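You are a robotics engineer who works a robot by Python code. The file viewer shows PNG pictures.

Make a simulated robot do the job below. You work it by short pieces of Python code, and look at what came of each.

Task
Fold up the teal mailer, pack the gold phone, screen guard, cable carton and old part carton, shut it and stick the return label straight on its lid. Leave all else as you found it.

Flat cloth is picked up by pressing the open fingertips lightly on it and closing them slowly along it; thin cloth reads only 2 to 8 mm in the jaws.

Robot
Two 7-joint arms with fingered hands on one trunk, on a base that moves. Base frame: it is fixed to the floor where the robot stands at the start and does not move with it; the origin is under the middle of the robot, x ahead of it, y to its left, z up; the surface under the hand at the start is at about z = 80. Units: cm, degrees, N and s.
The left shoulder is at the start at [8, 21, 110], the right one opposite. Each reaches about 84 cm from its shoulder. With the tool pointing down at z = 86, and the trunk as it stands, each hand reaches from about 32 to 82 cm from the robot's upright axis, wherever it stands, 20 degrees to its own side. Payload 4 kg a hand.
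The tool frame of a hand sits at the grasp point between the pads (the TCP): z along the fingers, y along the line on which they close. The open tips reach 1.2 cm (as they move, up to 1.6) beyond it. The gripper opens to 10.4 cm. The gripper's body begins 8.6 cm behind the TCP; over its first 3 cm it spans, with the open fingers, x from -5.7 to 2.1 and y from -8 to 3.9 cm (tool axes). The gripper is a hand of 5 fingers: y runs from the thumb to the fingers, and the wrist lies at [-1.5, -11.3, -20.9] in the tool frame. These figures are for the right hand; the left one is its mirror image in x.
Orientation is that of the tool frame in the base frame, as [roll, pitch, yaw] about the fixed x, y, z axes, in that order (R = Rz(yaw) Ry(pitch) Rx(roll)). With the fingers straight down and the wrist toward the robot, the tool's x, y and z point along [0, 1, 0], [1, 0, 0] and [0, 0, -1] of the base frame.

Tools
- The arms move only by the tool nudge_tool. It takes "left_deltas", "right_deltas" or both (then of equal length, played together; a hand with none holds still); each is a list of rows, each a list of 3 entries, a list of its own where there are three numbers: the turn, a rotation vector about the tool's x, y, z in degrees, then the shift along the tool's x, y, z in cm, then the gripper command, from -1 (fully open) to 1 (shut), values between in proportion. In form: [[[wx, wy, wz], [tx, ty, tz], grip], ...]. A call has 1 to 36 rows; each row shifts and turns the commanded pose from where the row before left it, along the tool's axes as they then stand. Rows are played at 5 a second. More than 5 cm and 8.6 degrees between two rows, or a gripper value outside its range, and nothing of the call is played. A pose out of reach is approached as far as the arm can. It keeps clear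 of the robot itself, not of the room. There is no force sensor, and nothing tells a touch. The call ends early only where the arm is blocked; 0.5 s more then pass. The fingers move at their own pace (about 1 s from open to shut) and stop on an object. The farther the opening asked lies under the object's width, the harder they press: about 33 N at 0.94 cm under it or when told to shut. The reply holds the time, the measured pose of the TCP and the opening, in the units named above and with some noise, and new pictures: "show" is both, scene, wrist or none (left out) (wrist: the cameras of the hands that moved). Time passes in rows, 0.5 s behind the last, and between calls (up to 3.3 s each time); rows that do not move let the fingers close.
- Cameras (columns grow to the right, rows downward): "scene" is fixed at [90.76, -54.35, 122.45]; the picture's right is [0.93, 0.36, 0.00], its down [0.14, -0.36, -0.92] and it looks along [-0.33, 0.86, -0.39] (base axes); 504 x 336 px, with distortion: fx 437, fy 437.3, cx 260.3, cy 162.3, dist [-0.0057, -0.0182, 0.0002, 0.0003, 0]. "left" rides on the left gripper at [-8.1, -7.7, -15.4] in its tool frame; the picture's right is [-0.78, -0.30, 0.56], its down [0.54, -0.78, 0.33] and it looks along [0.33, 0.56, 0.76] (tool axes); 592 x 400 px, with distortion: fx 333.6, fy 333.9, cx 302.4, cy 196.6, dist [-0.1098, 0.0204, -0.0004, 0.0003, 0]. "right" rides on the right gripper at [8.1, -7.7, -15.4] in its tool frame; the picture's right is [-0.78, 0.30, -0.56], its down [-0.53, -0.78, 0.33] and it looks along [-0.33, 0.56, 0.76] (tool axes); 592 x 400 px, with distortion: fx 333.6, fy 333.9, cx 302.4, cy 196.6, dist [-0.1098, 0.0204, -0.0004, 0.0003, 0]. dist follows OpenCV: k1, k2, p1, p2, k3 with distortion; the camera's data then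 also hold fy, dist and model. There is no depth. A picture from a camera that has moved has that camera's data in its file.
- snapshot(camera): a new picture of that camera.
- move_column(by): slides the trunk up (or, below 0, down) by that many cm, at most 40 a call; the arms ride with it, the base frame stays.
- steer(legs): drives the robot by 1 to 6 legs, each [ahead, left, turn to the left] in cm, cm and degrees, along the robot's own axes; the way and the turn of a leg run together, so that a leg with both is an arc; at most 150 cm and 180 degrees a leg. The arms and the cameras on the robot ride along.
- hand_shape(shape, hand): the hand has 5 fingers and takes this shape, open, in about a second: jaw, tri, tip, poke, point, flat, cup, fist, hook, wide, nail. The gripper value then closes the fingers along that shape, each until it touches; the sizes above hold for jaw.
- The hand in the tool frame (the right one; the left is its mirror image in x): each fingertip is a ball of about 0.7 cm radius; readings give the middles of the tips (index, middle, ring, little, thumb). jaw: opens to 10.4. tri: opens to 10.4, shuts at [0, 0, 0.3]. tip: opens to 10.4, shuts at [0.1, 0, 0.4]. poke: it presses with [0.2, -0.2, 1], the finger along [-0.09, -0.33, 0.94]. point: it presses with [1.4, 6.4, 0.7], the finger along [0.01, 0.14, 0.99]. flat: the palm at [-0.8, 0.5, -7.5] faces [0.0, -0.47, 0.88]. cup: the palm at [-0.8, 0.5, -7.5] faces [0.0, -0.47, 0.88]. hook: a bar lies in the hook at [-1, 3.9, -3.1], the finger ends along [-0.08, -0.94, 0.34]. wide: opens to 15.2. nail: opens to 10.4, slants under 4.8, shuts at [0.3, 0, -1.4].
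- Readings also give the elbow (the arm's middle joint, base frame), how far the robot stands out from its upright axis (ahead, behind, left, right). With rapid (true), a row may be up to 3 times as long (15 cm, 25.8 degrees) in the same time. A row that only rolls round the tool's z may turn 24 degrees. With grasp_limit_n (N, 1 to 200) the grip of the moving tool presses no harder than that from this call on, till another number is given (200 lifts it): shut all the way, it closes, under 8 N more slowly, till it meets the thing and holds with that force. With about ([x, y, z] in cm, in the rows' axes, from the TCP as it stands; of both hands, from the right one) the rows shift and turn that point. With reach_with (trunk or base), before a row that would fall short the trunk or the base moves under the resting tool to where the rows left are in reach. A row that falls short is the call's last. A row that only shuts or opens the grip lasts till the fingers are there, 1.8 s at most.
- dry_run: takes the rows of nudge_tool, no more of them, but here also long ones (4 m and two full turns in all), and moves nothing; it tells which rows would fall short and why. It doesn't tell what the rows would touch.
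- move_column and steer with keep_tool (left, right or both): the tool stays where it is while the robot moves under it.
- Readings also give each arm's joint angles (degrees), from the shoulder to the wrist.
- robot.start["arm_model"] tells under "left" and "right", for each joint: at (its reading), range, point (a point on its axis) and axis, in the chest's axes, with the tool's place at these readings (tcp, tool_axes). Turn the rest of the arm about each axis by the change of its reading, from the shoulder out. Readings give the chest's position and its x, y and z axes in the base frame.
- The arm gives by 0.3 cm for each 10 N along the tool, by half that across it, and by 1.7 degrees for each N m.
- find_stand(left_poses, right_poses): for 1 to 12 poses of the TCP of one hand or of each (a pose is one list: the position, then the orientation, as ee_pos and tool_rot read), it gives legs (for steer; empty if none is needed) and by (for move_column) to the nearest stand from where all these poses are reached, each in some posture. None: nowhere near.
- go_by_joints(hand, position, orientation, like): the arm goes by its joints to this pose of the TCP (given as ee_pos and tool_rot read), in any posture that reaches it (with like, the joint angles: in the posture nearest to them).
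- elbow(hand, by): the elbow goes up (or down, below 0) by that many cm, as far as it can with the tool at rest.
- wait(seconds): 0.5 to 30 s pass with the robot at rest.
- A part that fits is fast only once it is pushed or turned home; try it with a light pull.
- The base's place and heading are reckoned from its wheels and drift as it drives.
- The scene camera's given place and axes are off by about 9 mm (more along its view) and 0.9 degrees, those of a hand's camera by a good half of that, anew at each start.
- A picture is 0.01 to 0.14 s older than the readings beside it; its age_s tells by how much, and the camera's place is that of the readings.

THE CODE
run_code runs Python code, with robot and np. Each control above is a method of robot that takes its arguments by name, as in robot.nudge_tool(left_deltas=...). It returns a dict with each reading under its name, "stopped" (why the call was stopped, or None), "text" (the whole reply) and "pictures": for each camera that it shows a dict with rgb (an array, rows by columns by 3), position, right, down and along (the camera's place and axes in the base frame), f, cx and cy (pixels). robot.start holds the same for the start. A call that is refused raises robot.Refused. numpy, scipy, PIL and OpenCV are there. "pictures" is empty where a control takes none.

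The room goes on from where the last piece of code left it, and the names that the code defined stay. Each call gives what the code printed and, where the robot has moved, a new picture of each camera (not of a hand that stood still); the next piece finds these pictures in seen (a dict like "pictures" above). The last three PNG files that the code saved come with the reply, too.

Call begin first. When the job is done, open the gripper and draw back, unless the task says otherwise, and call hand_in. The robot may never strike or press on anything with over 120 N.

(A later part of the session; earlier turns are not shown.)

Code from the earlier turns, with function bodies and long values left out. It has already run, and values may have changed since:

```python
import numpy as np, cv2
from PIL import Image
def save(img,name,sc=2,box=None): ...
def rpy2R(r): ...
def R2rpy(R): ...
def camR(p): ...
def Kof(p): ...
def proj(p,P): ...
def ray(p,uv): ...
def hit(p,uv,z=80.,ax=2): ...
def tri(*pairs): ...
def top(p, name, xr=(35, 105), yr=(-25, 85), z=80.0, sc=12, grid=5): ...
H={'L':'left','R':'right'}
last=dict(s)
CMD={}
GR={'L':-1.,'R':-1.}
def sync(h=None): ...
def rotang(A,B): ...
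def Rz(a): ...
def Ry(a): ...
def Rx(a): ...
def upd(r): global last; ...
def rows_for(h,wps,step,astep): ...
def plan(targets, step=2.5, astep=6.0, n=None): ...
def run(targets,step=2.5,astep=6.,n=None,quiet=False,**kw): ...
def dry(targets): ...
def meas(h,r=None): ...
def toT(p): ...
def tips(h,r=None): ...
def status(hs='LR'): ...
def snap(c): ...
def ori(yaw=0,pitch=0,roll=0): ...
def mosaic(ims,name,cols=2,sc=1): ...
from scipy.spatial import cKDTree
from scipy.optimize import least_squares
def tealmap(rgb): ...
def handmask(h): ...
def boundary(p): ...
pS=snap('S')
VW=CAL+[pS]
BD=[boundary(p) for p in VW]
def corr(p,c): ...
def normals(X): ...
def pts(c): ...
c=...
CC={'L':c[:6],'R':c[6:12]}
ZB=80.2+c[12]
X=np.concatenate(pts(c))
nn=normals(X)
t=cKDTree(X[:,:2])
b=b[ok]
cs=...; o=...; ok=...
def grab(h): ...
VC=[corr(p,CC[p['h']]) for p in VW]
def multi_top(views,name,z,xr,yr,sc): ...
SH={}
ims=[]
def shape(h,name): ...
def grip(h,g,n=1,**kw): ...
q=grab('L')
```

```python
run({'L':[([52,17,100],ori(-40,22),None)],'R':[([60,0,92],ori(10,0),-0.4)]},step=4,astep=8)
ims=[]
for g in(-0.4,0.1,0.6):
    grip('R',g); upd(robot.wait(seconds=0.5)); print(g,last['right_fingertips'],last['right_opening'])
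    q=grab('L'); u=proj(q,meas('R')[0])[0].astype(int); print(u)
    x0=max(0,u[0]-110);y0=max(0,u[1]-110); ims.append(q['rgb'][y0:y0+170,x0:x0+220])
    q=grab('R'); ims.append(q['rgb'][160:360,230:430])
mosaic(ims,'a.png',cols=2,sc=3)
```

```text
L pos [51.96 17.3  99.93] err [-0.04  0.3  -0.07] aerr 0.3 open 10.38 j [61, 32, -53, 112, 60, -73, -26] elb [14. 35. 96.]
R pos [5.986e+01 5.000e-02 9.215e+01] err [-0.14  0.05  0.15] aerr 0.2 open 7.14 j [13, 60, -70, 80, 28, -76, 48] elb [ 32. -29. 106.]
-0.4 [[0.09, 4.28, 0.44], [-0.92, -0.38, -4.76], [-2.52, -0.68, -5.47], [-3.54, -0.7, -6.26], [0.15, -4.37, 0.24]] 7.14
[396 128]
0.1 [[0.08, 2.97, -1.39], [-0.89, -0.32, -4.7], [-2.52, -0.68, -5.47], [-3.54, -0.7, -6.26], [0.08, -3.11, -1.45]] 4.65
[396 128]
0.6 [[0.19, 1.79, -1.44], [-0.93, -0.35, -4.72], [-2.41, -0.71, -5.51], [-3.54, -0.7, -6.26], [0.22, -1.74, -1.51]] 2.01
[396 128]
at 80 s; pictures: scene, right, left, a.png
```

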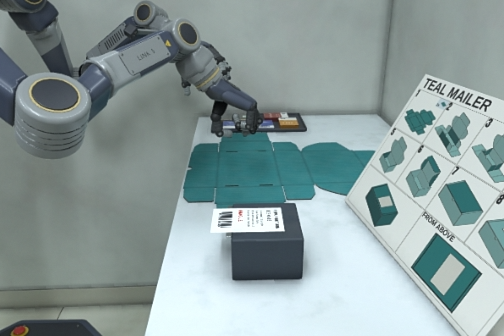

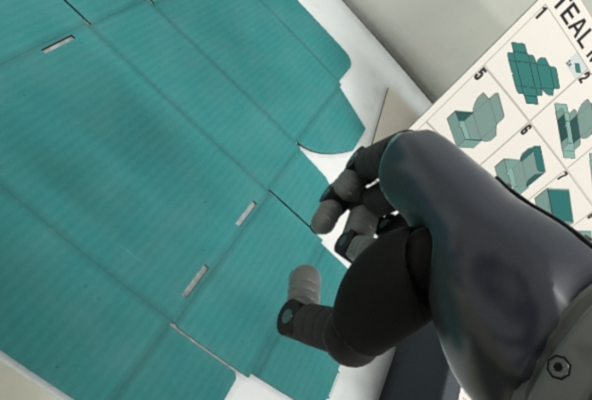

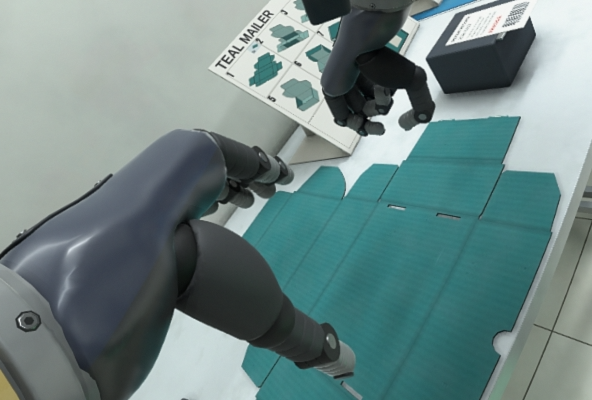

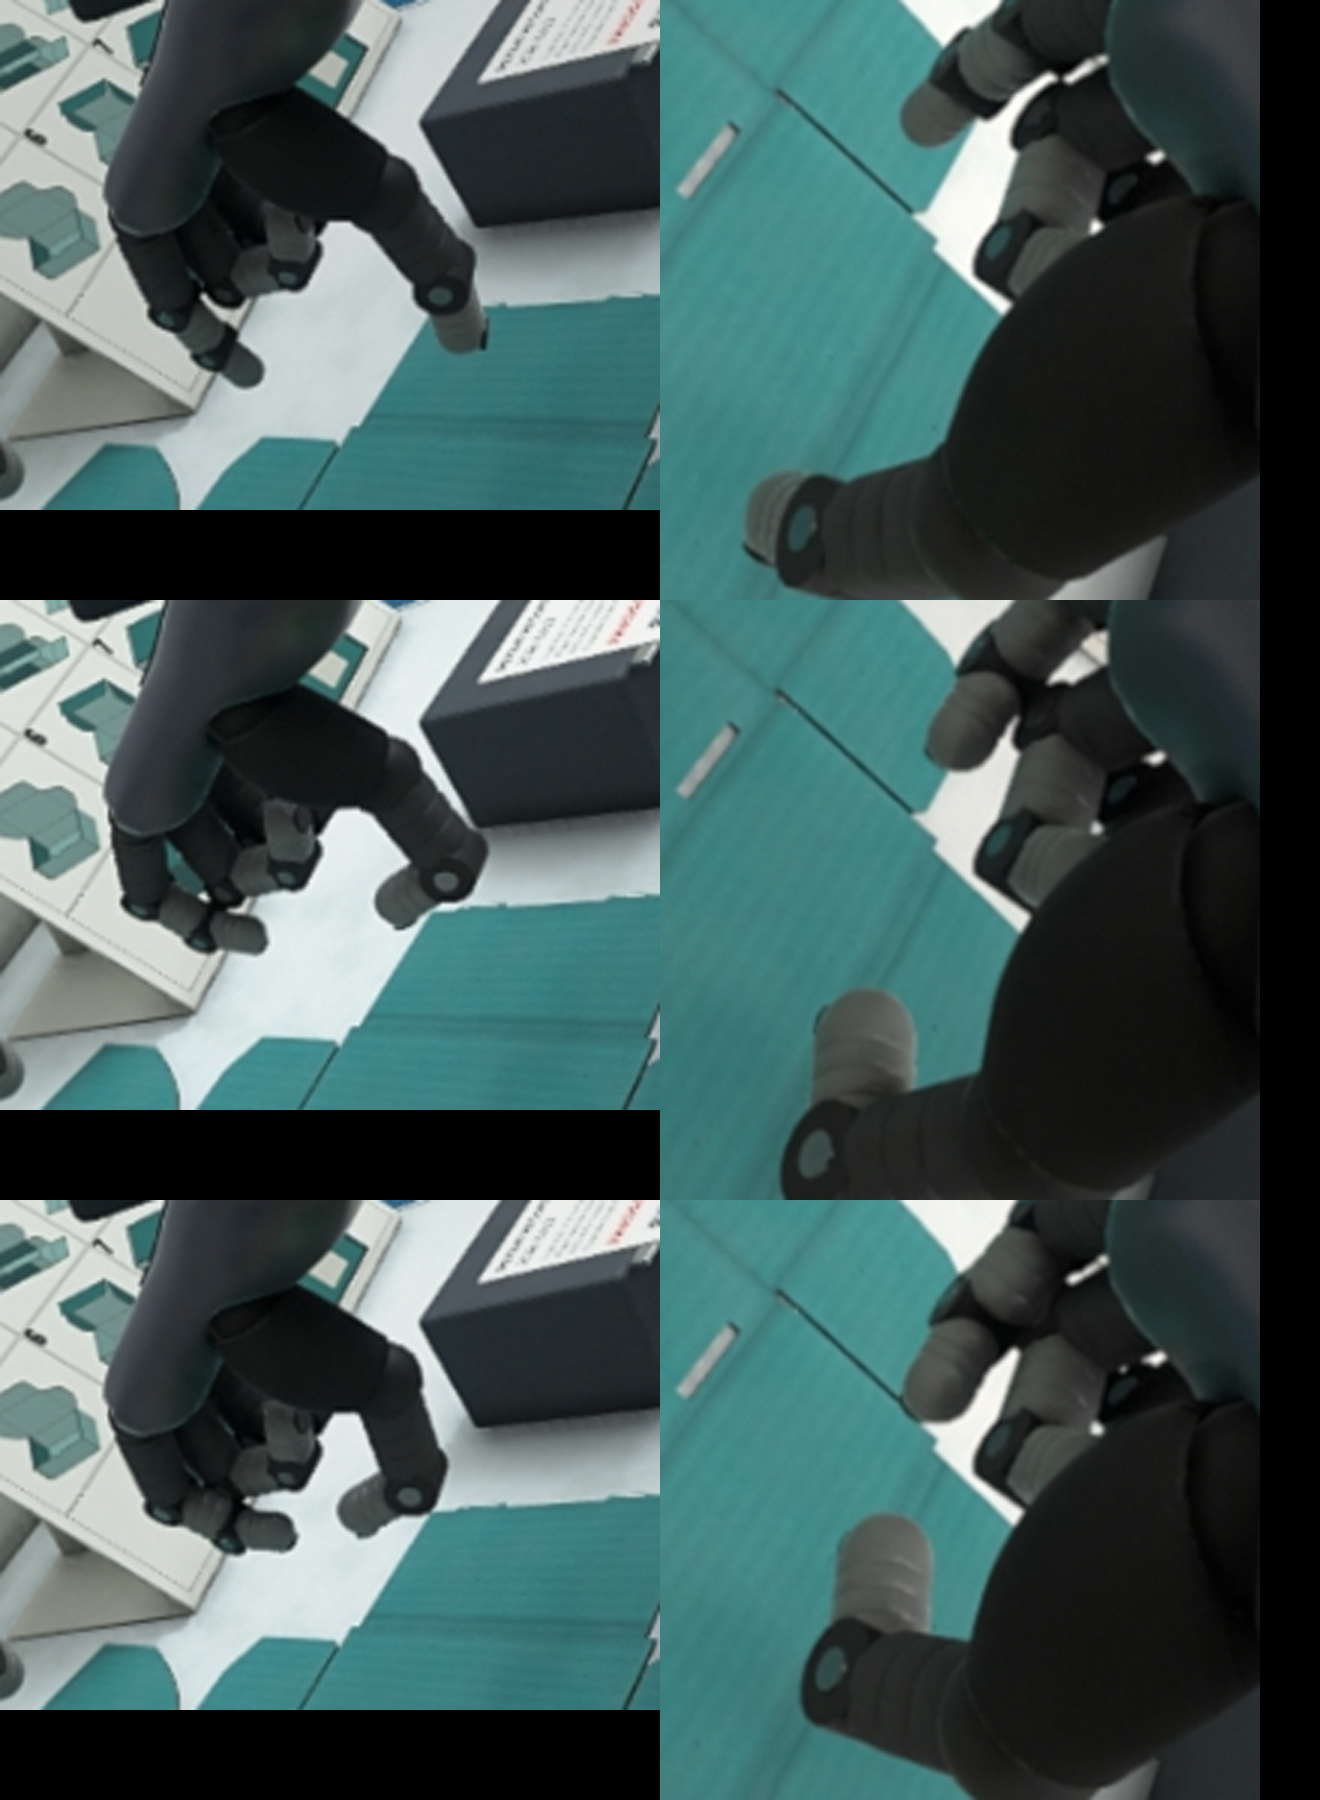

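```python
np.set_printoptions(suppress=True,precision=2,linewidth=160)
run({'R':[([60,-5,102],ori(0,0),None),([62,-42,101],ori(0,0,-18),None)]},step=4,astep=8)
def side(q,h,x0=-0.5,sc=14,yr=(-14,13),zr=(-22,3)):
    p,R=meas(h); W=(yr[1]-yr[0])*sc;Hh=(zr[1]-zr[0])*sc
    Y,Z=np.meshgrid(yr[0]+np.arange(W)/sc,zr[0]+np.arange(Hh)/sc)
    P=np.stack([np.full_like(Y,x0),Y,Z],-1)@R.T+p
    u=proj(q,P).reshape(Hh,W,2).astype(np.float32); im=cv2.remap(q['rgb'],u[...,0],u[...,1],cv2.INTER_CUBIC); ov=im.copy()
    for y in range(-10,13,5): cv2.line(ov,((y-yr[0])*sc,0),((y-yr[0])*sc,Hh),(255,255,0) if y else (255,0,0),1)
    for z in range(-20,3,5): cv2.line(ov,(0,(z-zr[0])*sc),(W,(z-zr[0])*sc),(255,255,0) if z else (255,0,0),1)
    im=cv2.addWeighted(im,.6,ov,.4,0)
    for t in last[H[h]+'_fingertips']: cv2.circle(im,(int((t[1]-yr[0])*sc),int((t[2]-zr[0])*sc)),2,(255,0,255),-1)
    return im
ims=[]
for nm,gs in [('nail',(0.1,0.7)),('jaw',(-1,0,0.8)),('wide',(-1,)),('tip',(0.8,)),('poke',(1,)),('point',(1,)),('flat',(1,)),('hook',(-1,)),('fist',(1,))]:
    shape('R',nm)
    for g in gs:
        if g>-1: grip('R',g); upd(robot.wait(seconds=0.5))
        SH.setdefault(nm,{})[g]=(last['right_fingertips'],last['right_opening'])
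        im=side(grab('S'),'R'); cv2.putText(im,nm+' '+str(g),(230,20),0,0.7,(255,0,0),2); ims.append(im)
mosaic(ims,'a.png',cols=4); print(meas('R')[1][:,0], (meas('R')[0]-pS['position'])/np.linalg.norm(meas('R')[0]-pS['position']))
```

```text
R pos [ 61.96 -41.76 101.05] err [-0.04  0.24  0.05] aerr 0.2 open 2.01 j [56, 69, -63, 80, 40, -76, 6] elb [ 21. -45. 111.]
[-0.    0.95 -0.31] [ 0.04  0.9  -0.43]
at 111 s; pictures: scene, right, a.png
```

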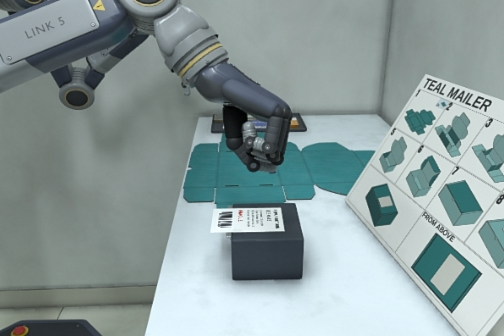

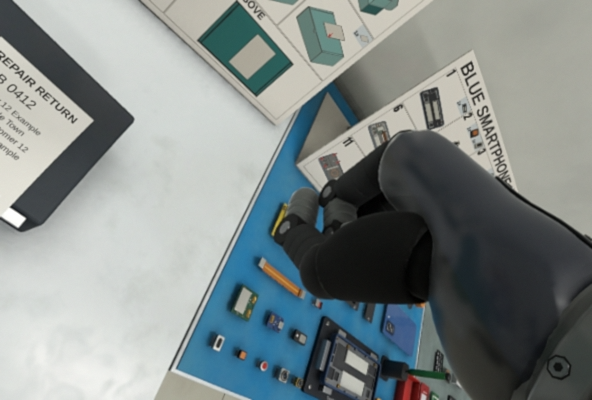

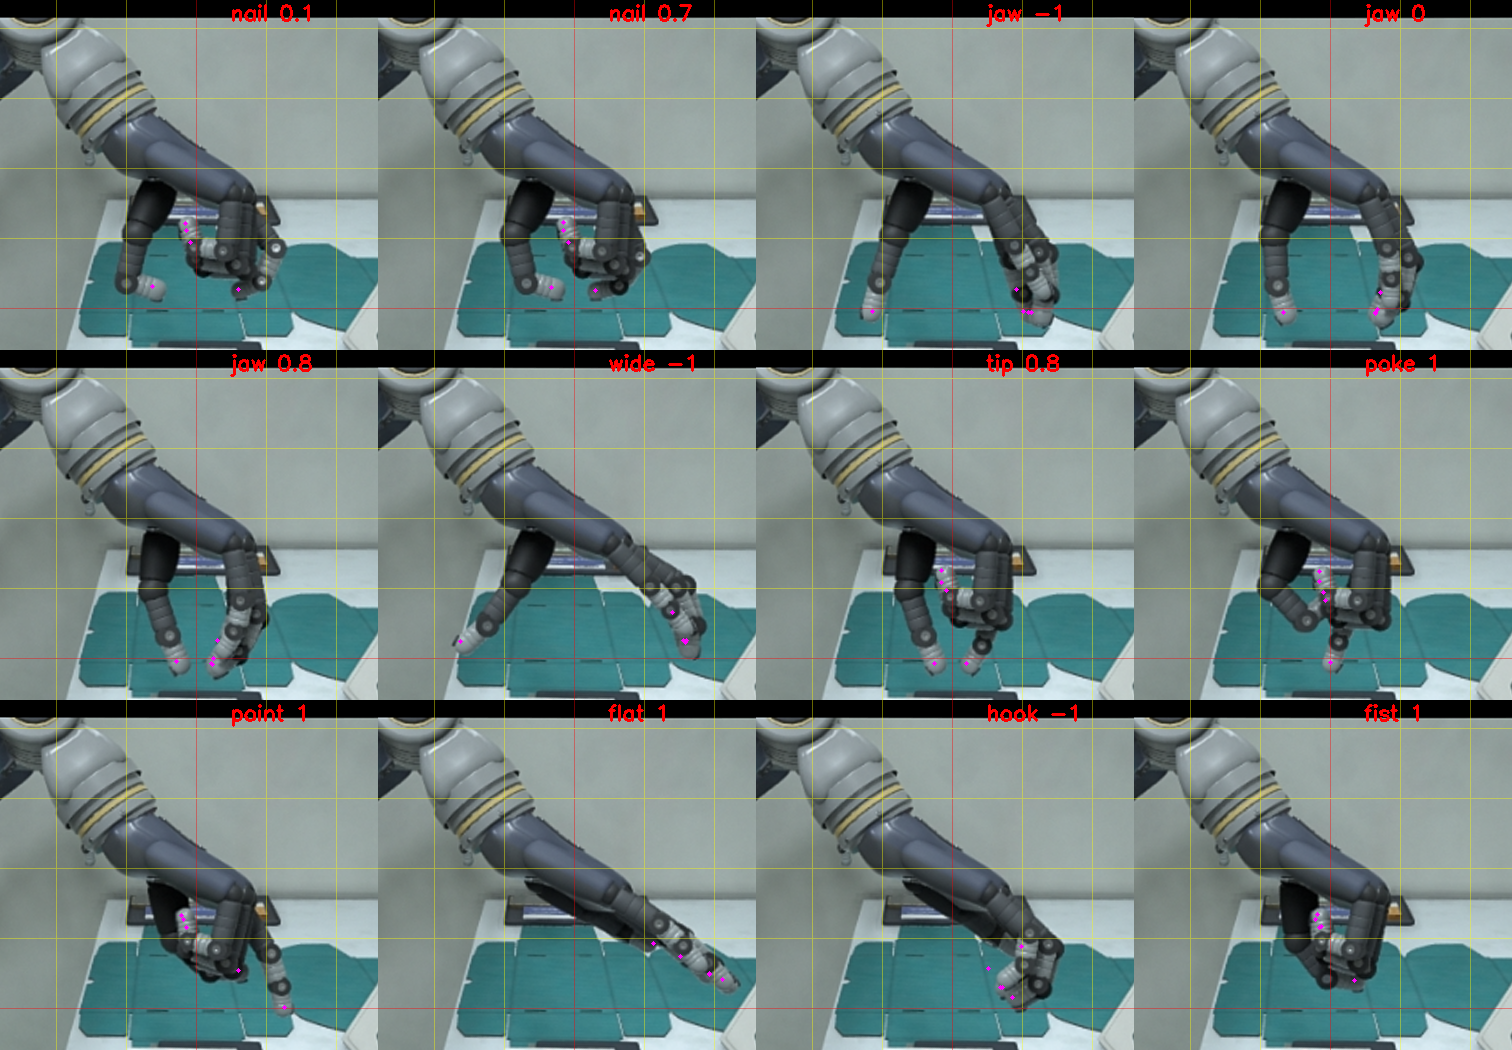

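```python
shape('R','jaw')
run({'R':[([52,-12,102],ori(15,10),None)],'L':[([63,16,88],ori(-50,0),None)]},step=4,astep=8)
run({'L':[([63,16,82.4],None,None)]},step=1.5)
for z in np.arange(82.2,80.7,-0.2):
    run({'L':[([63,16,z],None,None)]},quiet=True)
    print(round(z,1),meas('L')[0],'%.2f'%rotang(meas('L')[1],CMD['L'][1]),tips('L')[:,2],np.array(last['left_fingertips'])[[0,1,4],1:].ravel())
    if meas('L')[0][2]-z>0.35: break
```

```text
R pos [ 52.06 -11.91 101.93] err [ 0.06  0.09 -0.07] aerr 0.2 open 9.89 j [44, 56, -68, 117, 34, -85, 35] elb [ 24. -39. 105.]
L pos [62.91 16.26 88.02] err [-0.09  0.26  0.02] aerr 0.3 open 10.38 j [34, 53, -56, 66, 63, -68, -36] elb [ 27.  35. 103.]
L pos [63.02 16.31 82.33] err [ 0.02  0.31 -0.07] aerr 0.4 open 10.38 j [32, 49, -56, 60, 62, -62, -42] elb [ 26.  34. 101.]
82.2 [62.93 16.11 82.22] 0.37 [81.96 81.73 82.28 84.14 82.04] [ 5.75  0.28  5.84  0.51 -5.89  0.16]
82.0 [62.85 16.25 81.95] 0.25 [81.69 81.46 82.01 83.87 81.77] [ 5.75  0.28  5.84  0.51 -5.89  0.16]
81.8 [63.08 16.28 81.8 ] 0.25 [81.54 81.31 81.86 83.72 81.62] [ 5.75  0.28  5.84  0.51 -5.89  0.16]
81.6 [62.92 16.25 81.61] 0.25 [81.35 81.12 81.67 83.53 81.43] [ 5.75  0.28  5.84  0.51 -5.89  0.16]
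81.4 [62.96 16.3  81.46] 0.33 [81.21 80.98 81.53 83.39 81.27] [ 5.75  0.28  5.84  0.51 -5.89  0.16]
81.2 [62.99 16.31 81.43] 0.46 [81.19 80.96 81.51 83.37 81.23] [ 5.75  0.28  5.84  0.51 -5.89  0.16]
81.0 [62.93 16.24 81.31] 0.93 [81.12 80.89 81.44 83.3  81.06] [ 5.75  0.28  5.84  0.51 -5.89  0.16]
80.8 [62.95 16.23 81.31] 1.32 [81.16 81.02 81.49 83.36 80.97] [ 5.75  0.28  5.75  0.42 -6.07  0.2 ]
at 121 s; pictures: scene, right, left
```

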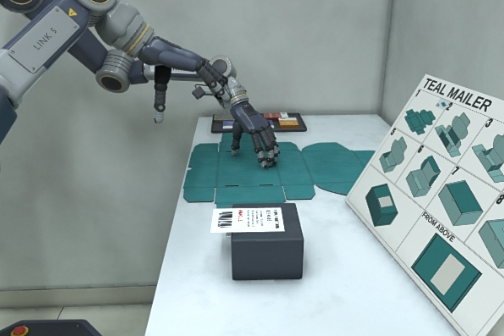

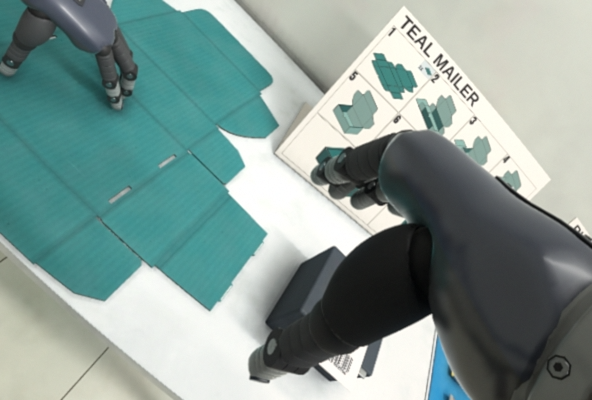

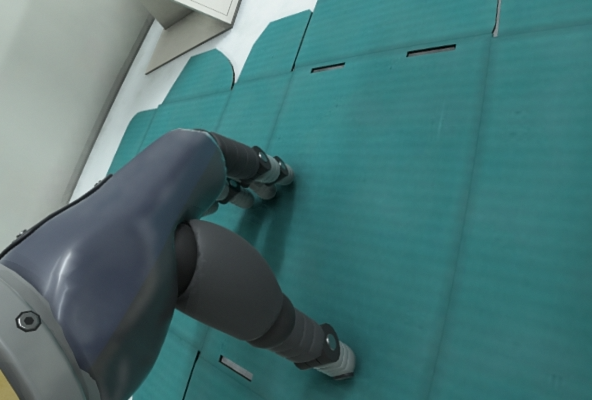

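```python
c=np.r_[CC['L'],CC['R'],0.]
for it in range(4):
    X=pts(c); M=[]
    for j in range(len(X)):
        t=cKDTree(X[j][:,:2]); nj=normals(X[j])
        for i in range(len(X)):
            if i==j: continue
            d,k=t.query(X[i][::5,:2]); ok=d<0.45
            M.append((i,j,np.arange(len(X[i]))[::5][ok],k[ok],nj[k[ok]]))
    def res(c):
        X=pts(c); r=[((X[i][a,:2]-X[j][b,:2])*n).sum(1)/0.1/8 for i,j,a,b,n in M]
        return np.concatenate(r+[c[[0,1,2,6,7,8]]/0.3,c[[3,4,5,9,10,11]]/0.3,[c[12]/0.02]])
    o=least_squares(res,c); c=o.x
print(c,np.std(o.fun[:-13])*0.8)
CC['L']=c[:6];CC['R']=c[6:12];ZB=80.2
run({'L':[([63,16,81.0],None,None)]},quiet=True)
run({'L':[([59.5,15,81.0],None,None)]},step=0.4)
q=grab('R'); top(q,'a.png',xr=(40,100),yr=(-25,45),z=ZB,sc=14)
def mark(q,P,col=(255,0,255),im=None,sc=1):
    im=q['rgb'].copy() if im is None else im
    for u in proj(q,P): cv2.circle(im,(int(round((u[0]+.5)*sc-.5)),int(round((u[1]+.5)*sc-.5))),2,col,-1)
    return im
ql=grab('L')
mosaic([mark(q,np.r_[tips('L'),tips('R')]),mark(ql,tips('L'))],'b.png',sc=1.5)
```

```text
[ 0.17  0.4  -0.38  0.08  0.21  0.19 -0.18 -0.06 -0.26 -0.41 -0.03 -0.4  -0.01] 0.1288848936598272
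L pos [59.64 15.24 81.29] err [0.14 0.24 0.29] aerr 1.1 open 9.81 j [38, 43, -59, 69, 58, -61, -40] elb [ 23.  34. 100.]
at 123 s; pictures: scene, left, a.png, b.png
```

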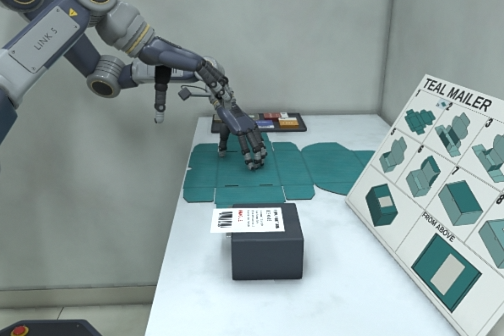

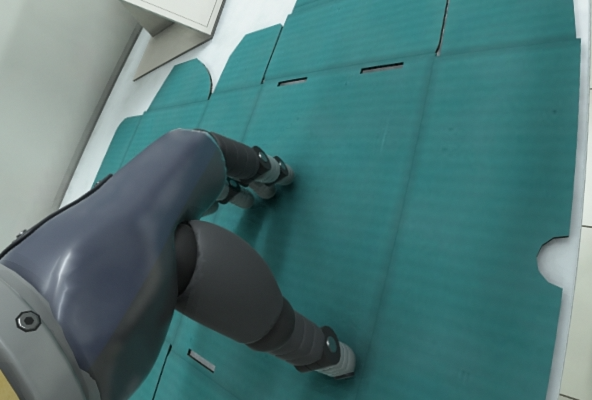

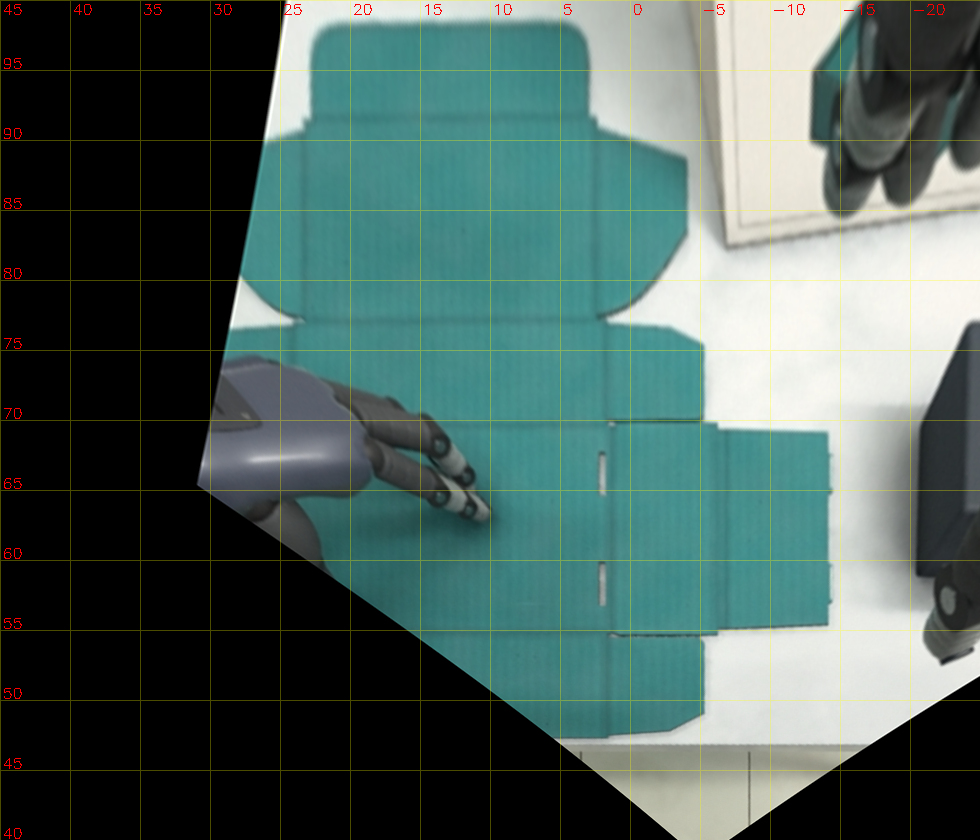

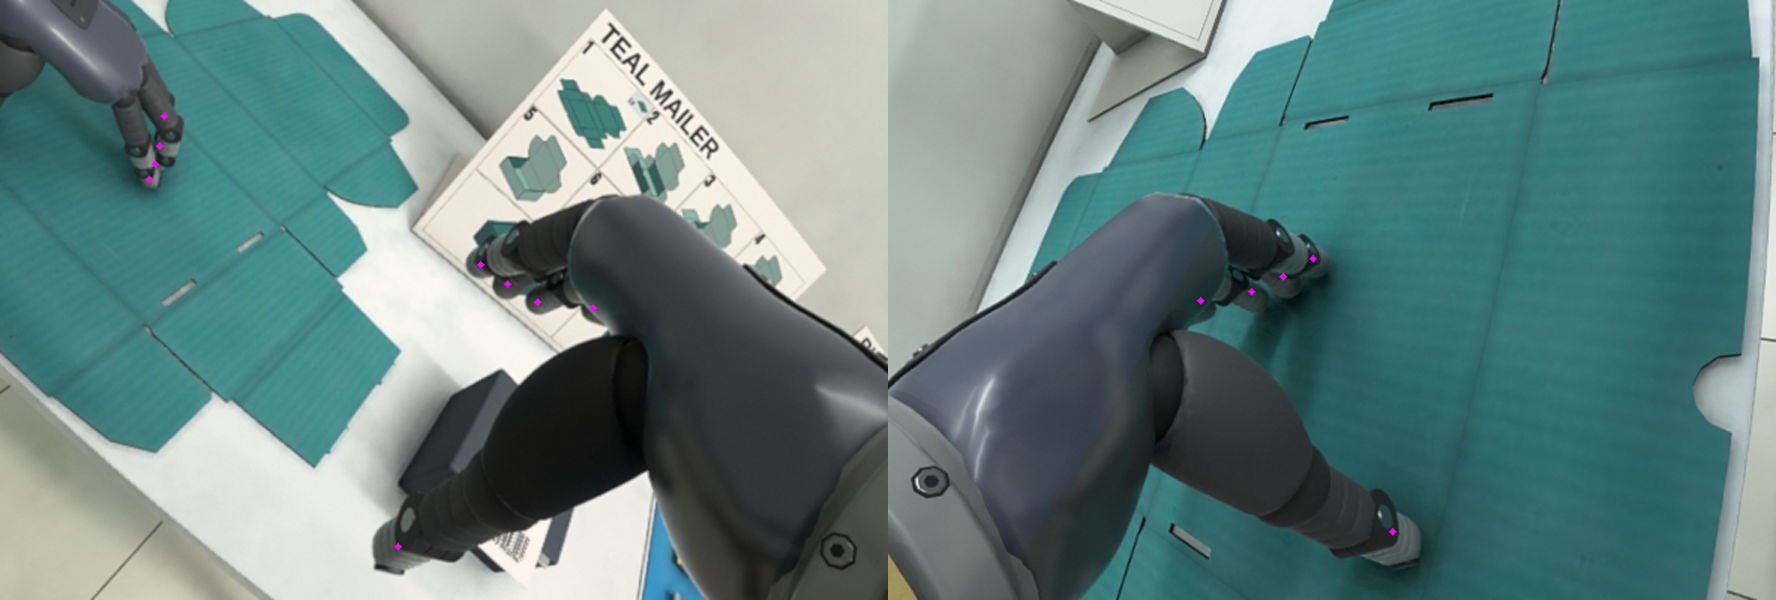

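```python
run({'L':[([59.5,15,86],None,None)]},quiet=True)
shape('L','flat'); print(last['left_fingertips'])
def tipl(h,i): return np.array(last[H[h]+'_fingertips'][i],float)
def at(h,i,P,R): return np.array(P,float)-R@tipl(h,i)
R=ori(-25,5)
run({'L':[(at('L',1,[64,13,84],R),R,None)]},quiet=True)
for z in (82,81.2,80.8,80.4,80.0):
    if z==82: t0=tipl('L',1)
    run({'L':[(np.array([64,13,z])-R@t0,R,None)]},quiet=True,step=1); print(z,meas('L')[0]-CMD['L'][0],tips('L')[:,2],tipl('L',1))
run({'L':[(np.array([60.5,12.5,80.0])-R@t0,R,None)]},step=0.4)
q=grab('R'); top(q,'a.png',xr=(40,100),yr=(-25,45),z=ZB,sc=14)
```

```text
[[-1.2, 9.43, -2.16], [1.06, 10.26, -1.62], [3.24, 9.28, -1.82], [5.32, 7.09, -3.15], [-4.77, 5.19, -4.54]]
82 [-0.07  0.31 -0.04] [82.49 81.97 82.53 83.09 84.44] [ 1.15 10.53 -1.89]
81.2 [-0.09  0.23 -0.02] [81.71 81.19 81.75 82.31 83.57] [ 1.15 10.53 -1.89]
80.8 [0.08 0.24 0.01] [81.37 80.9  81.42 82.02 83.23] [ 1.04 10.63 -1.92]
80.4 [0.06 0.27 0.12] [81.15 80.83 81.2  81.79 83.03] [ 1.04 10.82 -2.05]
80.0 [0.11 0.31 0.27] [80.99 80.82 81.06 81.32 82.82] [ 1.02 10.78 -2.18]
L pos [50.8  16.15 77.63] err [0.14 0.33 0.43] aerr 1.8 open 9.6 j [66, 6, -67, 94, 25, -56, -28] elb [ 8. 24. 92.]
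at 134 s; pictures: scene, left, a.png
```

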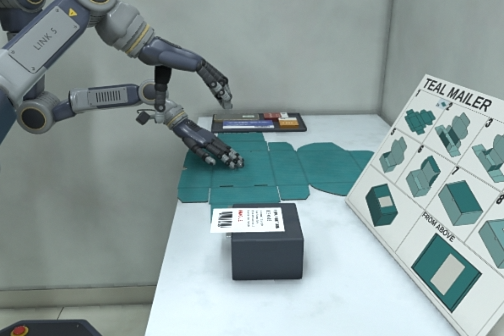

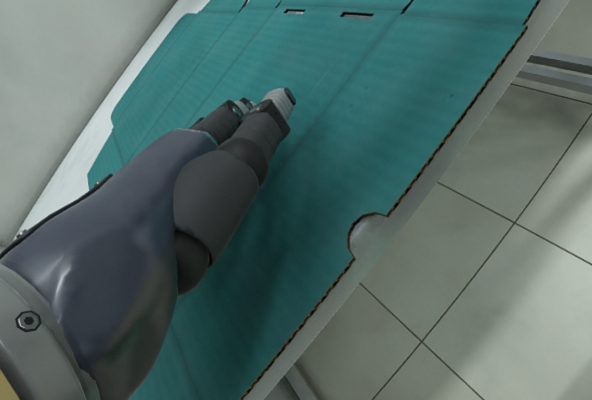

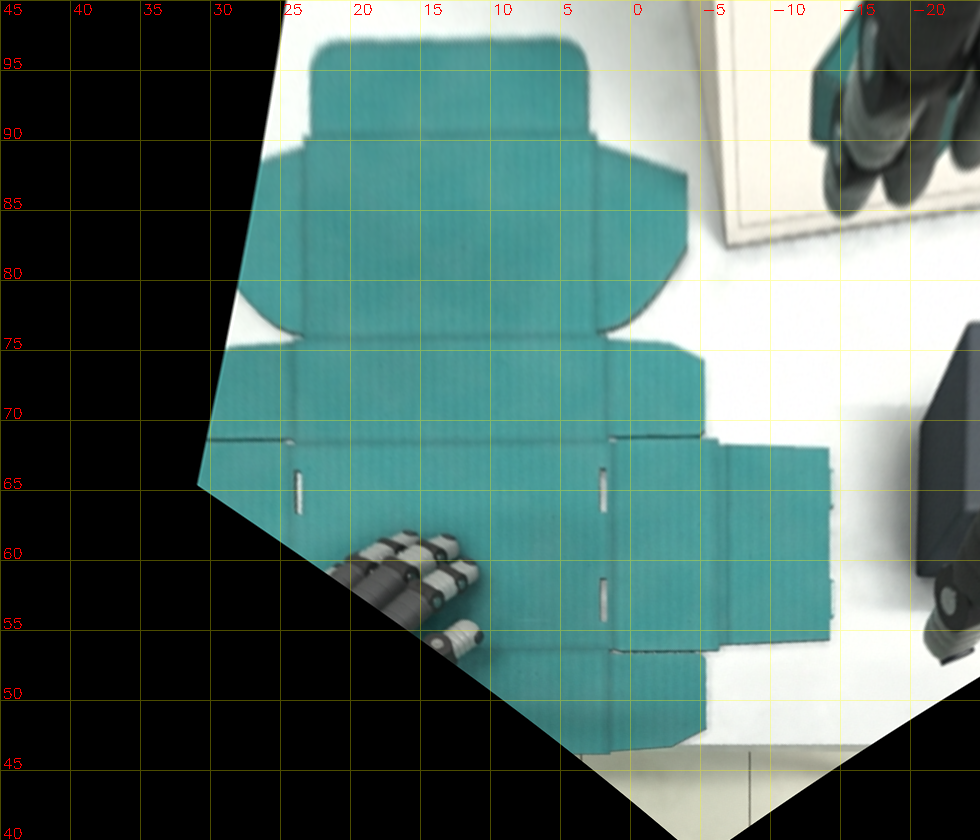

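```python
t0=np.array([1.1,10.55,-1.9])
run({'L':[(np.array([60.5,12.5,82.5])-R@t0,R,None),(np.array([67,13,82.5])-R@t0,R,None)]},quiet=True)
run({'L':[(np.array([67,13,79.5])-R@t0,R,None)]},step=0.8); print(tips('L'))
run({'L':[(np.array([63.5,13,79.5])-R@t0,R,None)]},step=0.4); print(tips('L'))
q=grab('R'); top(q,'a.png',xr=(40,100),yr=(-25,45),z=ZB,sc=14)
```

```text
L pos [57.35 16.72 77.1 ] err [0.19 0.35 0.41] aerr 2.2 open 9.6 j [49, 24, -62, 80, 33, -48, -17] elb [14. 31. 94.]
[[65.24 11.78 80.77]
 [67.23 13.24 80.63]
 [67.3  15.67 80.73]
 [65.81 18.8  81.3 ]
 [60.22 10.99 82.54]]
L pos [54.21 16.79 77.26] err [0.55 0.41 0.57] aerr 2.3 open 9.6 j [57, 16, -64, 87, 29, -51, -22] elb [10. 28. 93.]
[[61.96 11.88 80.98]
 [64.27 13.46 80.79]
 [64.16 15.79 80.91]
 [62.62 18.88 81.37]
 [57.11 11.04 82.67]]
at 139 s; pictures: scene, left, a.png
```

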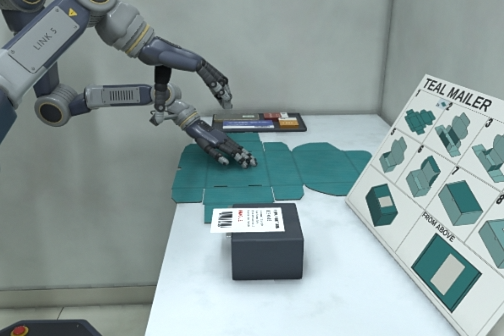

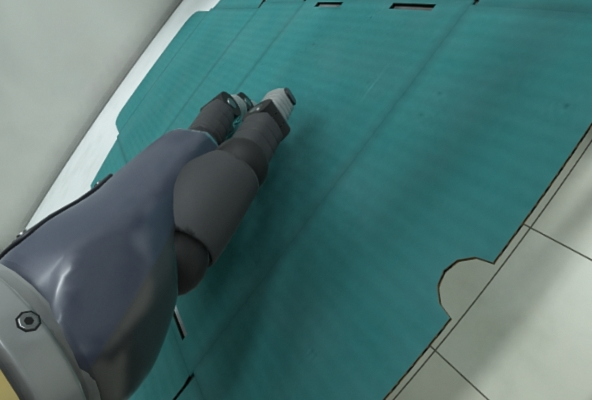

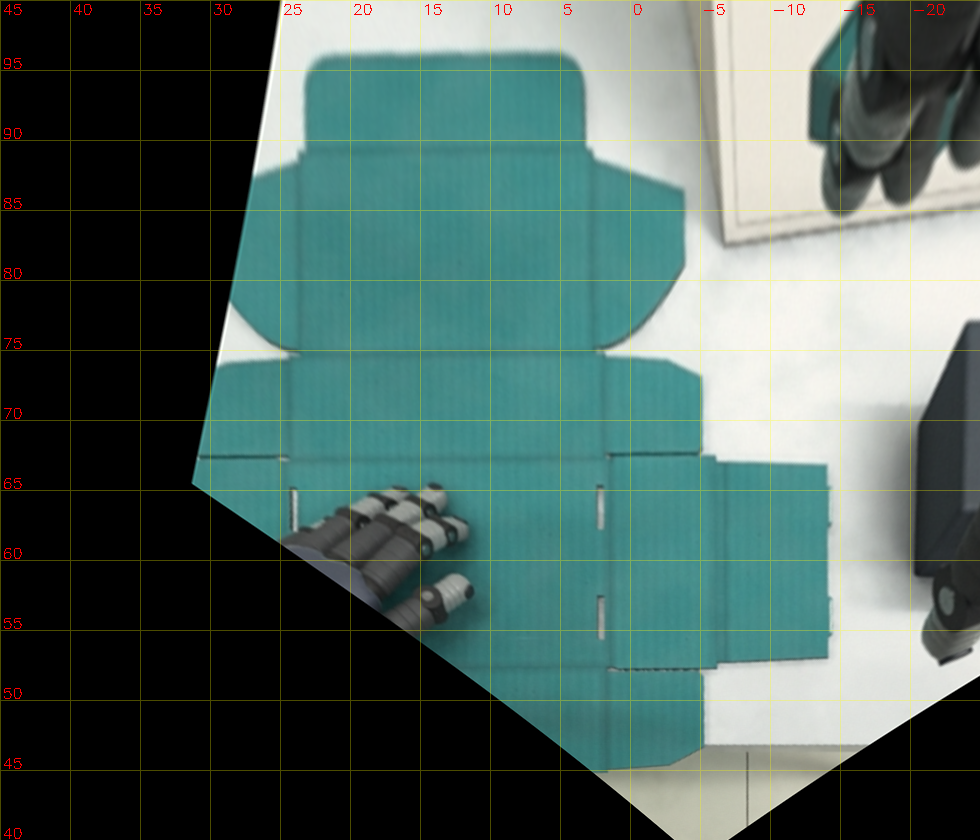

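```python
run({'L':[(np.array([59.5,12.5,79.6])-R@t0,R,None)]},step=0.4)
run({'L':[(np.array([59.5,12.5,86])-R@t0,R,None)]},quiet=True)
run({'L':[([60,22,92],ori(-40,5),None)]},step=4,astep=8)
MCP=np.array([[0.9,2.6,-8.0],[-1.0,2.9,-8.0],[-2.8,2.6,-8.3],[-4.4,2.0,-8.9]])
def spheres(h,T):
    T=np.array(T,float).copy()
    if h=='L': T[:,0]*=-1
    S=[(8.1,-7.7,-15.4,2.8),(4.5,-8,-16,2.2),(-1.5,-6.5,-14.5,3.6),(-1.5,-9,-18,4),(-1.5,-11.3,-20.9,4.6),(0.6,-3,-8,1.8),(0.4,-2.8,-10,2)]
    for x in(0.2,-1.7,-3.7): S+=[(x,-3,-11.8,2.2),(x,0,-10,1.9),(x,2.4,-8.6,1.5)]
    def chain(a,b,l1,l2,sg,r):
        d=b-a;L=min(np.linalg.norm(d),l1+l2-1e-3);e=d/np.linalg.norm(d);n=np.array([0,e[2],-e[1]])*sg;n/=np.linalg.norm(n)
        x=np.clip((L*L+l1*l1-l2*l2)/(2*L),-l1,l1);m=a+e*x+n*np.sqrt(max(l1*l1-x*x,0))
        o=[(*(a+(m-a)*t),r) for t in(0.3,0.65,1)]; return o+[(*(m+(b-m)*t),rr) for t,rr in((0.35,1.0),(0.7,0.9),(1,0.72))]
    for i in range(4):
        curled=np.linalg.norm(T[i]-MCP[i])<6
        S+=chain(MCP[i],T[i],[4.7,5,4.7,4][i],4.4 if curled else [5,5.2,5,4.6][i],1,1.05)
    S+=chain(np.array([0.6,-3,-8.5]),T[4],5.2,4.6,-1,1.3) if T[4,0]<3 else [(*(np.array([0.6,-3,-8.5])*(1-t)+T[4]*t),1.2) for t in(.3,.6,.8,1)]
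    S=np.array(S)
    if h=='L': S[:,0]*=-1
    return S
def wsph(h,p,R,T=None):
    S=spheres(h,last[H[h]+'_fingertips'] if T is None else T); S[:,:3]=S[:,:3]@R.T+p; return S
def gap(A,B):
    d=np.linalg.norm(A[:,None,:3]-B[None,:,:3],axis=2)-A[:,None,3]-B[None,:,3]; i=np.unravel_index(d.argmin(),d.shape); return round(d.min(),1),tuple(int(k) for k in i)
# box model: local frame at the base centre, x to the back, y to the left
BX=dict(x=58.8,y=13.1,yaw=0.,F=0,B=0,L=0,T=0,DL=0,DR=0,FL=0,FR=0,BL=0,BR=0,SL=0,SR=0,PL=0,PR=0,IL=0,IR=0)
hx,hy,HW=7.47,11.55,7.4
def panels(b):
    out={}; R0=Rz(b['yaw']); o0=np.array([b['x'],b['y'],80.15])
    def add(n,o,R,pl): out[n]=np.array([o+R@np.array([a,c,0.]) for a,c in pl])
    add('base',o0,R0,[(-hx,-hy),(hx,-hy),(hx,hy),(-hx,hy)])
    for n,sg in(('F',-1),('B',1)):
        o=o0+R0@np.array([sg*hx,0,0]);R=R0@Ry(-sg*b[n]); add(n,o,R,[(0,-11.25),(sg*HW,-11.25),(sg*HW,11.25),(0,11.25)])
        for e,t in(('L',1),('R',-1)):
            add(n+e,o+R@np.array([0,t*11.25,0]),R@Rx(t*b[n+e]),[(sg*.2,0),(sg*.2,t*6.85),(sg*5.6,t*6.85),(sg*6.8,t*4.5),(sg*7.15,0)])
    o=o+R@np.array([HW,0,0]);R=R@Ry(-b['L']); add('L',o,R,[(0,-10.35),(14.45,-10.35),(14.45,10.35),(0,10.35)])
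    for e,t in(('L',1),('R',-1)): add('D'+e,o+R@np.array([0,t*10.35,0]),R@Rx(t*b['D'+e]),[(.2,0),(.9,t*2.1),(3,t*4.5),(6.3,t*6.5),(11.5,t*6.5),(13.7,0)])
    add('T',o+R@np.array([14.45,0,0]),R@Ry(-b['T']),[(0,-9.9),(5.3,-9.9),(6.9,-8.3),(6.9,8.3),(5.3,9.9),(0,9.9)])
    for e,t in(('L',1),('R',-1)):
        o=o0+R0@np.array([0,t*hy,0]);R=R0@Rx(t*b['S'+e]); add('S'+e,o,R,[(-7.5,0),(7.5,0),(7.5,t*7.5),(-7.5,t*7.5)])
        o=o+R@np.array([0,t*7.5,0]);R=R@Rx(t*b['P'+e]); add('P'+e,o,R,[(-7.1,0),(7.1,0),(7.1,t*.65),(-7.1,t*.65)])
        o=o+R@np.array([0,t*.65,0]);R=R@Rx(t*b['I'+e]); add('I'+e,o,R,[(-7.1,0),(7.1,0),(6.8,t*7.2),(-6.8,t*7.2)])
    return out
def overlay(q,b=None,sc=2,names=None):
    im=cv2.resize(q['rgb'],None,fx=sc,fy=sc,interpolation=cv2.INTER_CUBIC)
    for n,P in panels(b or BX).items():
        if names and n not in names: continue
        for i in range(len(P)):
            u=proj(q,np.linspace(P[i],P[(i+1)%len(P)],8))
            for a,c in zip(u[:-1],u[1:]):
                if a[0]>-5e3 and c[0]>-5e3: cv2.line(im,tuple(int(round(v)) for v in (a+.5)*sc-.5),tuple(int(round(v)) for v in (c+.5)*sc-.5),(255,80,0),1,cv2.LINE_AA)
    return im
def look(cams='SLR',sc=1.5,ov=True,name='a.png',cols=2):
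    global Q
    Q={c:grab(c) for c in cams}
    mosaic([overlay(Q[c],sc=sc) if ov else cv2.resize(Q[c]['rgb'],None,fx=sc,fy=sc,interpolation=cv2.INTER_CUBIC) for c in cams],name,cols=cols)
look()
```

```text
L pos [49.9  16.3  77.37] err [0.24 0.43 0.58] aerr 2.6 open 9.6 j [68, 1, -64, 95, 24, -56, -34] elb [ 6. 21. 92.]
L pos [60.06 22.46 91.98] err [ 0.06  0.46 -0.02] aerr 0.4 open 9.6 j [48, 48, -54, 81, 60, -72, -30] elb [ 21.  38. 101.]
at 144 s; pictures: scene, left, a.png
```

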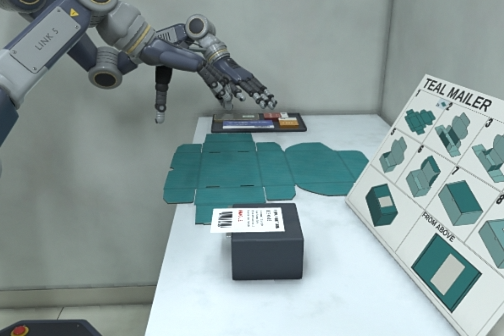

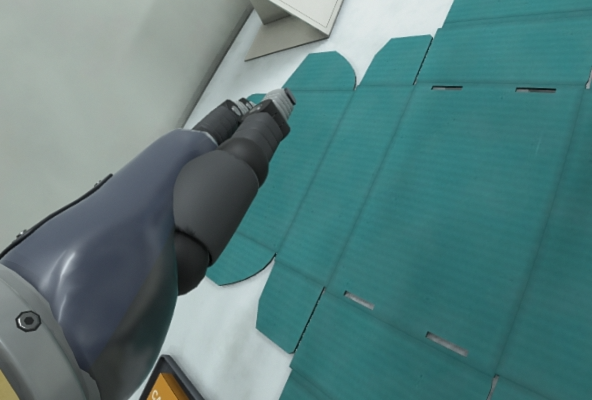

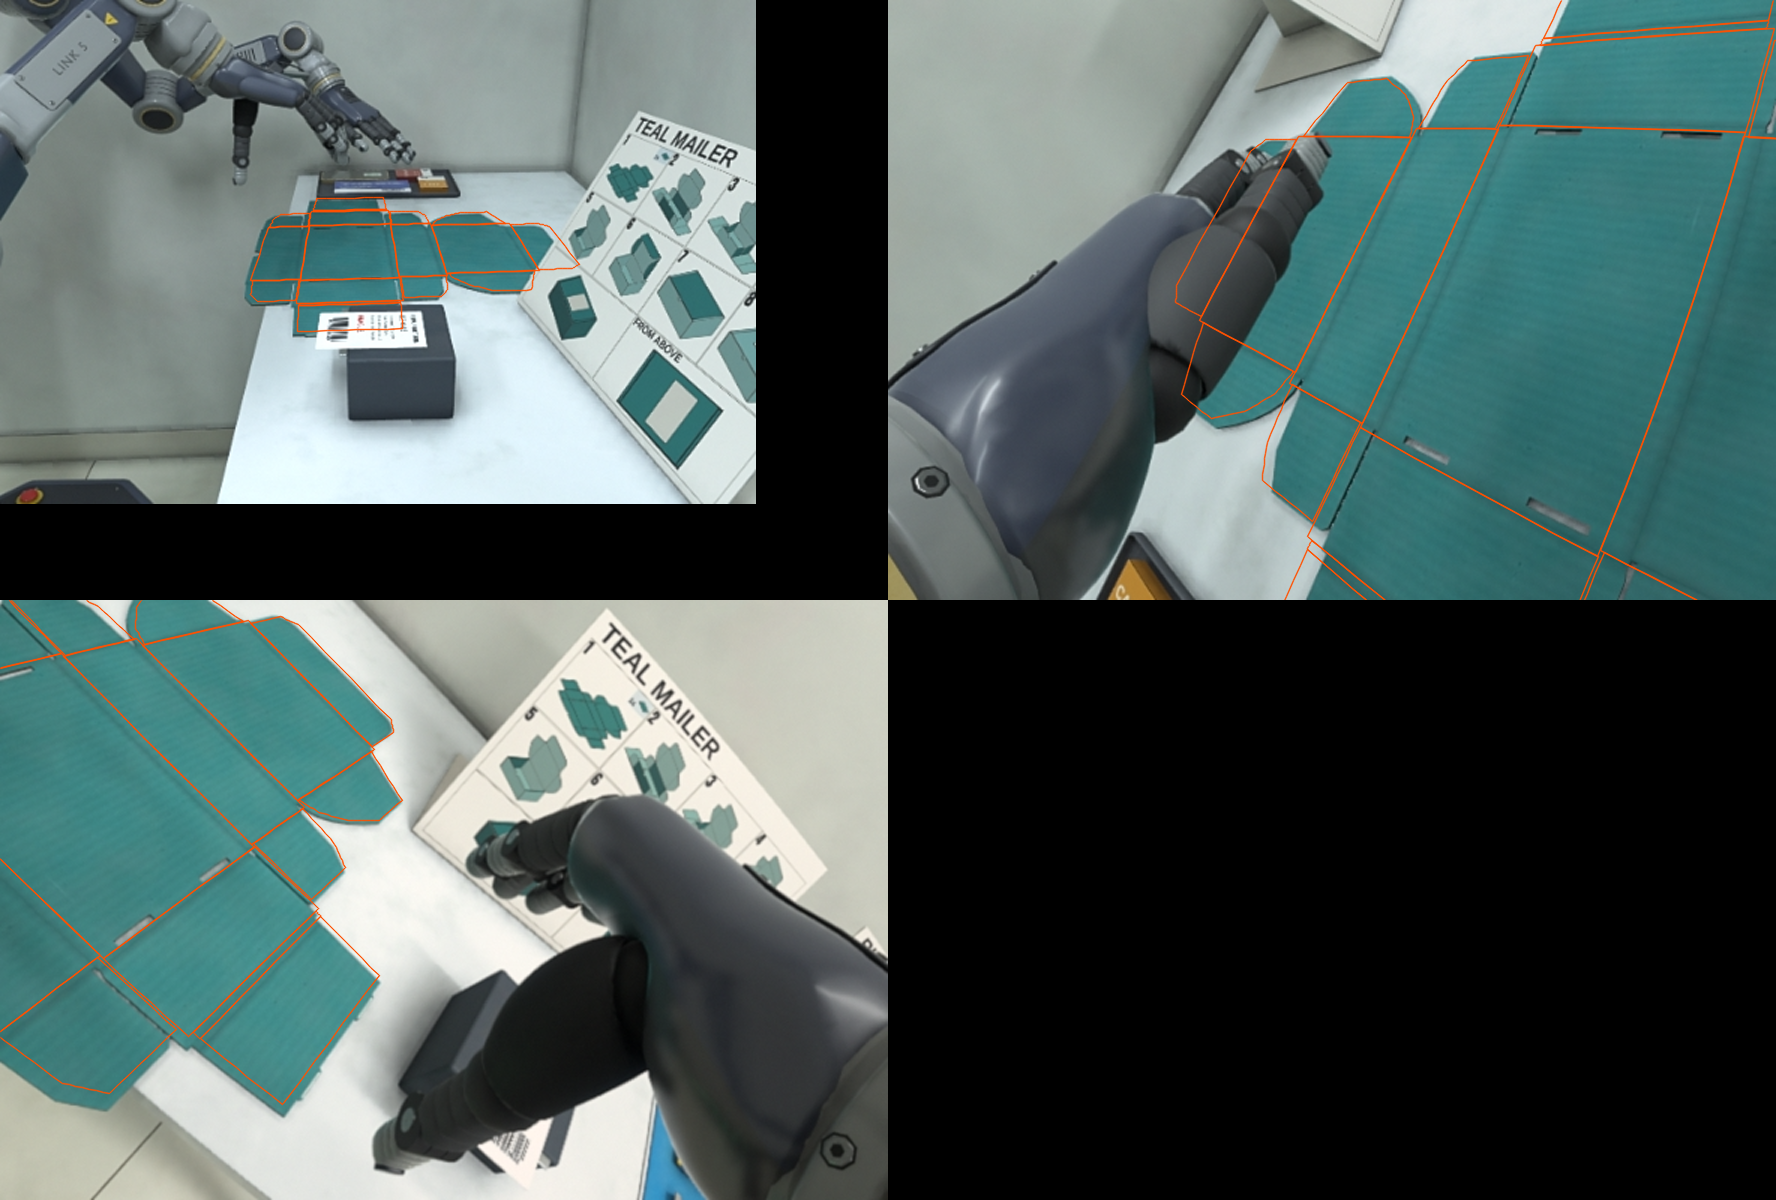

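```python
X=np.concatenate(pts(c)); nn=normals(X); t=cKDTree(X[:,:2]); cs=CC['S']
b=BD[-1]; ok=(b[:,0]<345)&~((b[:,1]>200)&(b[:,0]>214)&(b[:,0]<290)); b=b[ok]
for it in range(6):
    Y=hit(corr(pS,cs),b,ZB); d,k=t.query(Y[:,:2]); ok=d<max(3-it,1.0)
    def res(cs):
        Y=hit(corr(pS,cs),b[ok],ZB); return np.r_[((Y[:,:2]-X[k[ok],:2])*nn[k[ok]]).sum(1)/0.3/3,cs[:3]/0.9,cs[3:]/0.7]
    cs=least_squares(res,cs).x
CC['S']=cs; print(cs)
def classify(q):
    f=cv2.GaussianBlur(q['rgb'].astype(np.float32),(0,0),0.6); t=(f[...,1]-f[...,0])/(f[...,1]+10)
    teal=t>0.27; bg=(t<0.15)&(f[...,1]>105)
    m=np.zeros(teal.shape,np.uint8)
    for h in 'LR':
        S=wsph(h,*meas(h))
        for s_,u in zip(S,proj(q,S[:,:3])):
            d=np.linalg.norm(s_[:3]-q['position'])
            if u[0]>-5e3 and d>4: cv2.circle(m,(int(u[0]),int(u[1])),int((s_[3]+0.5)/d*q['f']),1,-1)
    bg&=m==0
    if q['h']=='S':
        yy,xx=np.mgrid[:336,:504]; brd=(xx>346+(205-yy)*0.63)|((yy>200)&(xx>340)); teal&=~brd; bg&=~brd; bg[206:236,208:286]=False
    return teal,bg
def render(q,b):
    m=np.zeros(q['rgb'].shape[:2],np.uint8)
    for n,P in panels(b).items():
        E=np.concatenate([np.linspace(P[i],P[(i+1)%len(P)],5)[:-1] for i in range(len(P))])
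        u=proj(q,E); u=u[u[:,0]>-5e3]
        if len(u)>2: cv2.fillPoly(m,[np.round(u*8).astype(np.int32)],1,shift=3)
    return m>0
def fit(keys,b=None,cams=None,big=True):
    b=dict(b or BX); D=[]
    for c_ in (cams or Q):
        q=Q[c_]; te,bg=classify(q); near=cv2.dilate(render(q,b).astype(np.uint8),np.ones((81,81),np.uint8))>0
        D.append((q,te&near,bg))
    def cost(b):
        s_=0
        for q,te,bg in D:
            m=render(q,b); s_+=((te&~m).sum()+(bg&m).sum())*(3 if q['h']=='S' else 1)
        return s_
    best=cost(b)
    for sc in ((16,8,4,2,1) if big else (4,2,1)):
        for rep in range(4):
            imp=False
            for k in keys:
                st=sc*{'x':0.06,'y':0.06,'yaw':0.2}.get(k,1.)
                for sg in(1,-1):
                    while True:
                        b2=dict(b); b2[k]+=sg*st; c2=cost(b2)
                        if c2<best-2: best,b,imp=c2,b2,True
                        else: break
            if not imp: break
    print('fit',best,{k:round(b[k],1) for k in keys}); return b
BX=fit(['x','y','yaw'])
def bp(x,y,z): return np.array([BX['x'],BX['y'],80.15])+Rz(BX['yaw'])@np.array([x,y,z])
shape('L','poke'); grip('L',1); shape('R','nail'); grip('R',0.1); upd(robot.wait(seconds=0.5))
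RL=ori(-65,0); RR=ori(0,35); tL=tipl('L',0); tR=tipl('R',4); print(tL,tR)
def fpt(a,y,r=6.4,off=0.85):
    a=np.radians(a); return bp(-hx-r*np.cos(a)-off*np.sin(a),y,r*np.sin(a)-off*np.cos(a))
pL=bp(4.5,4.5,0.85)-RL@tL
for a in(-8,40,90,125): print(a,gap(wsph('L',pL,RL),wsph('R',fpt(a,-8)-RR@tR,RR)))
print(dry({'R':[(fpt(a,-8)-RR@tR,RR,None) for a in(-8,40,90,125)]})); print(dry({'L':[(pL,RL,None)]}))
```

```text
[-0.08 -0.17 -1.    0.46 -0.39 -0.02]
fit 2816 {'x': 57.8, 'y': 12.6, 'yaw': 0.8}
[-0.21  0.08  0.28] [ 0.13 -3.1  -1.42]
-8 (np.float64(14.2), (16, 18))
40 (np.float64(12.9), (0, 18))
90 (np.float64(10.8), (0, 0))
125 (np.float64(7.7), (0, 0))
every row is in reach
right fingertips at the last pose, as now bent (base frame): [[51.2, 28.4, 89.5], [47.4, 25.5, 90.2], [47.4, 23.8, 90.7], [47.5, 22.5, 91.2], [46.7, 26.3, 86.0]]
every row is in reach
left fingertips at the last pose, as now bent (base frame): [[49.4, 41.8, 81.0], [49.7, 43.0, 86.0], [50.5, 44.4, 86.8], [51.1, 45.5, 87.5], [48.8, 41.8, 85.4]]
at 149 s; pictures: scene, right, left
```

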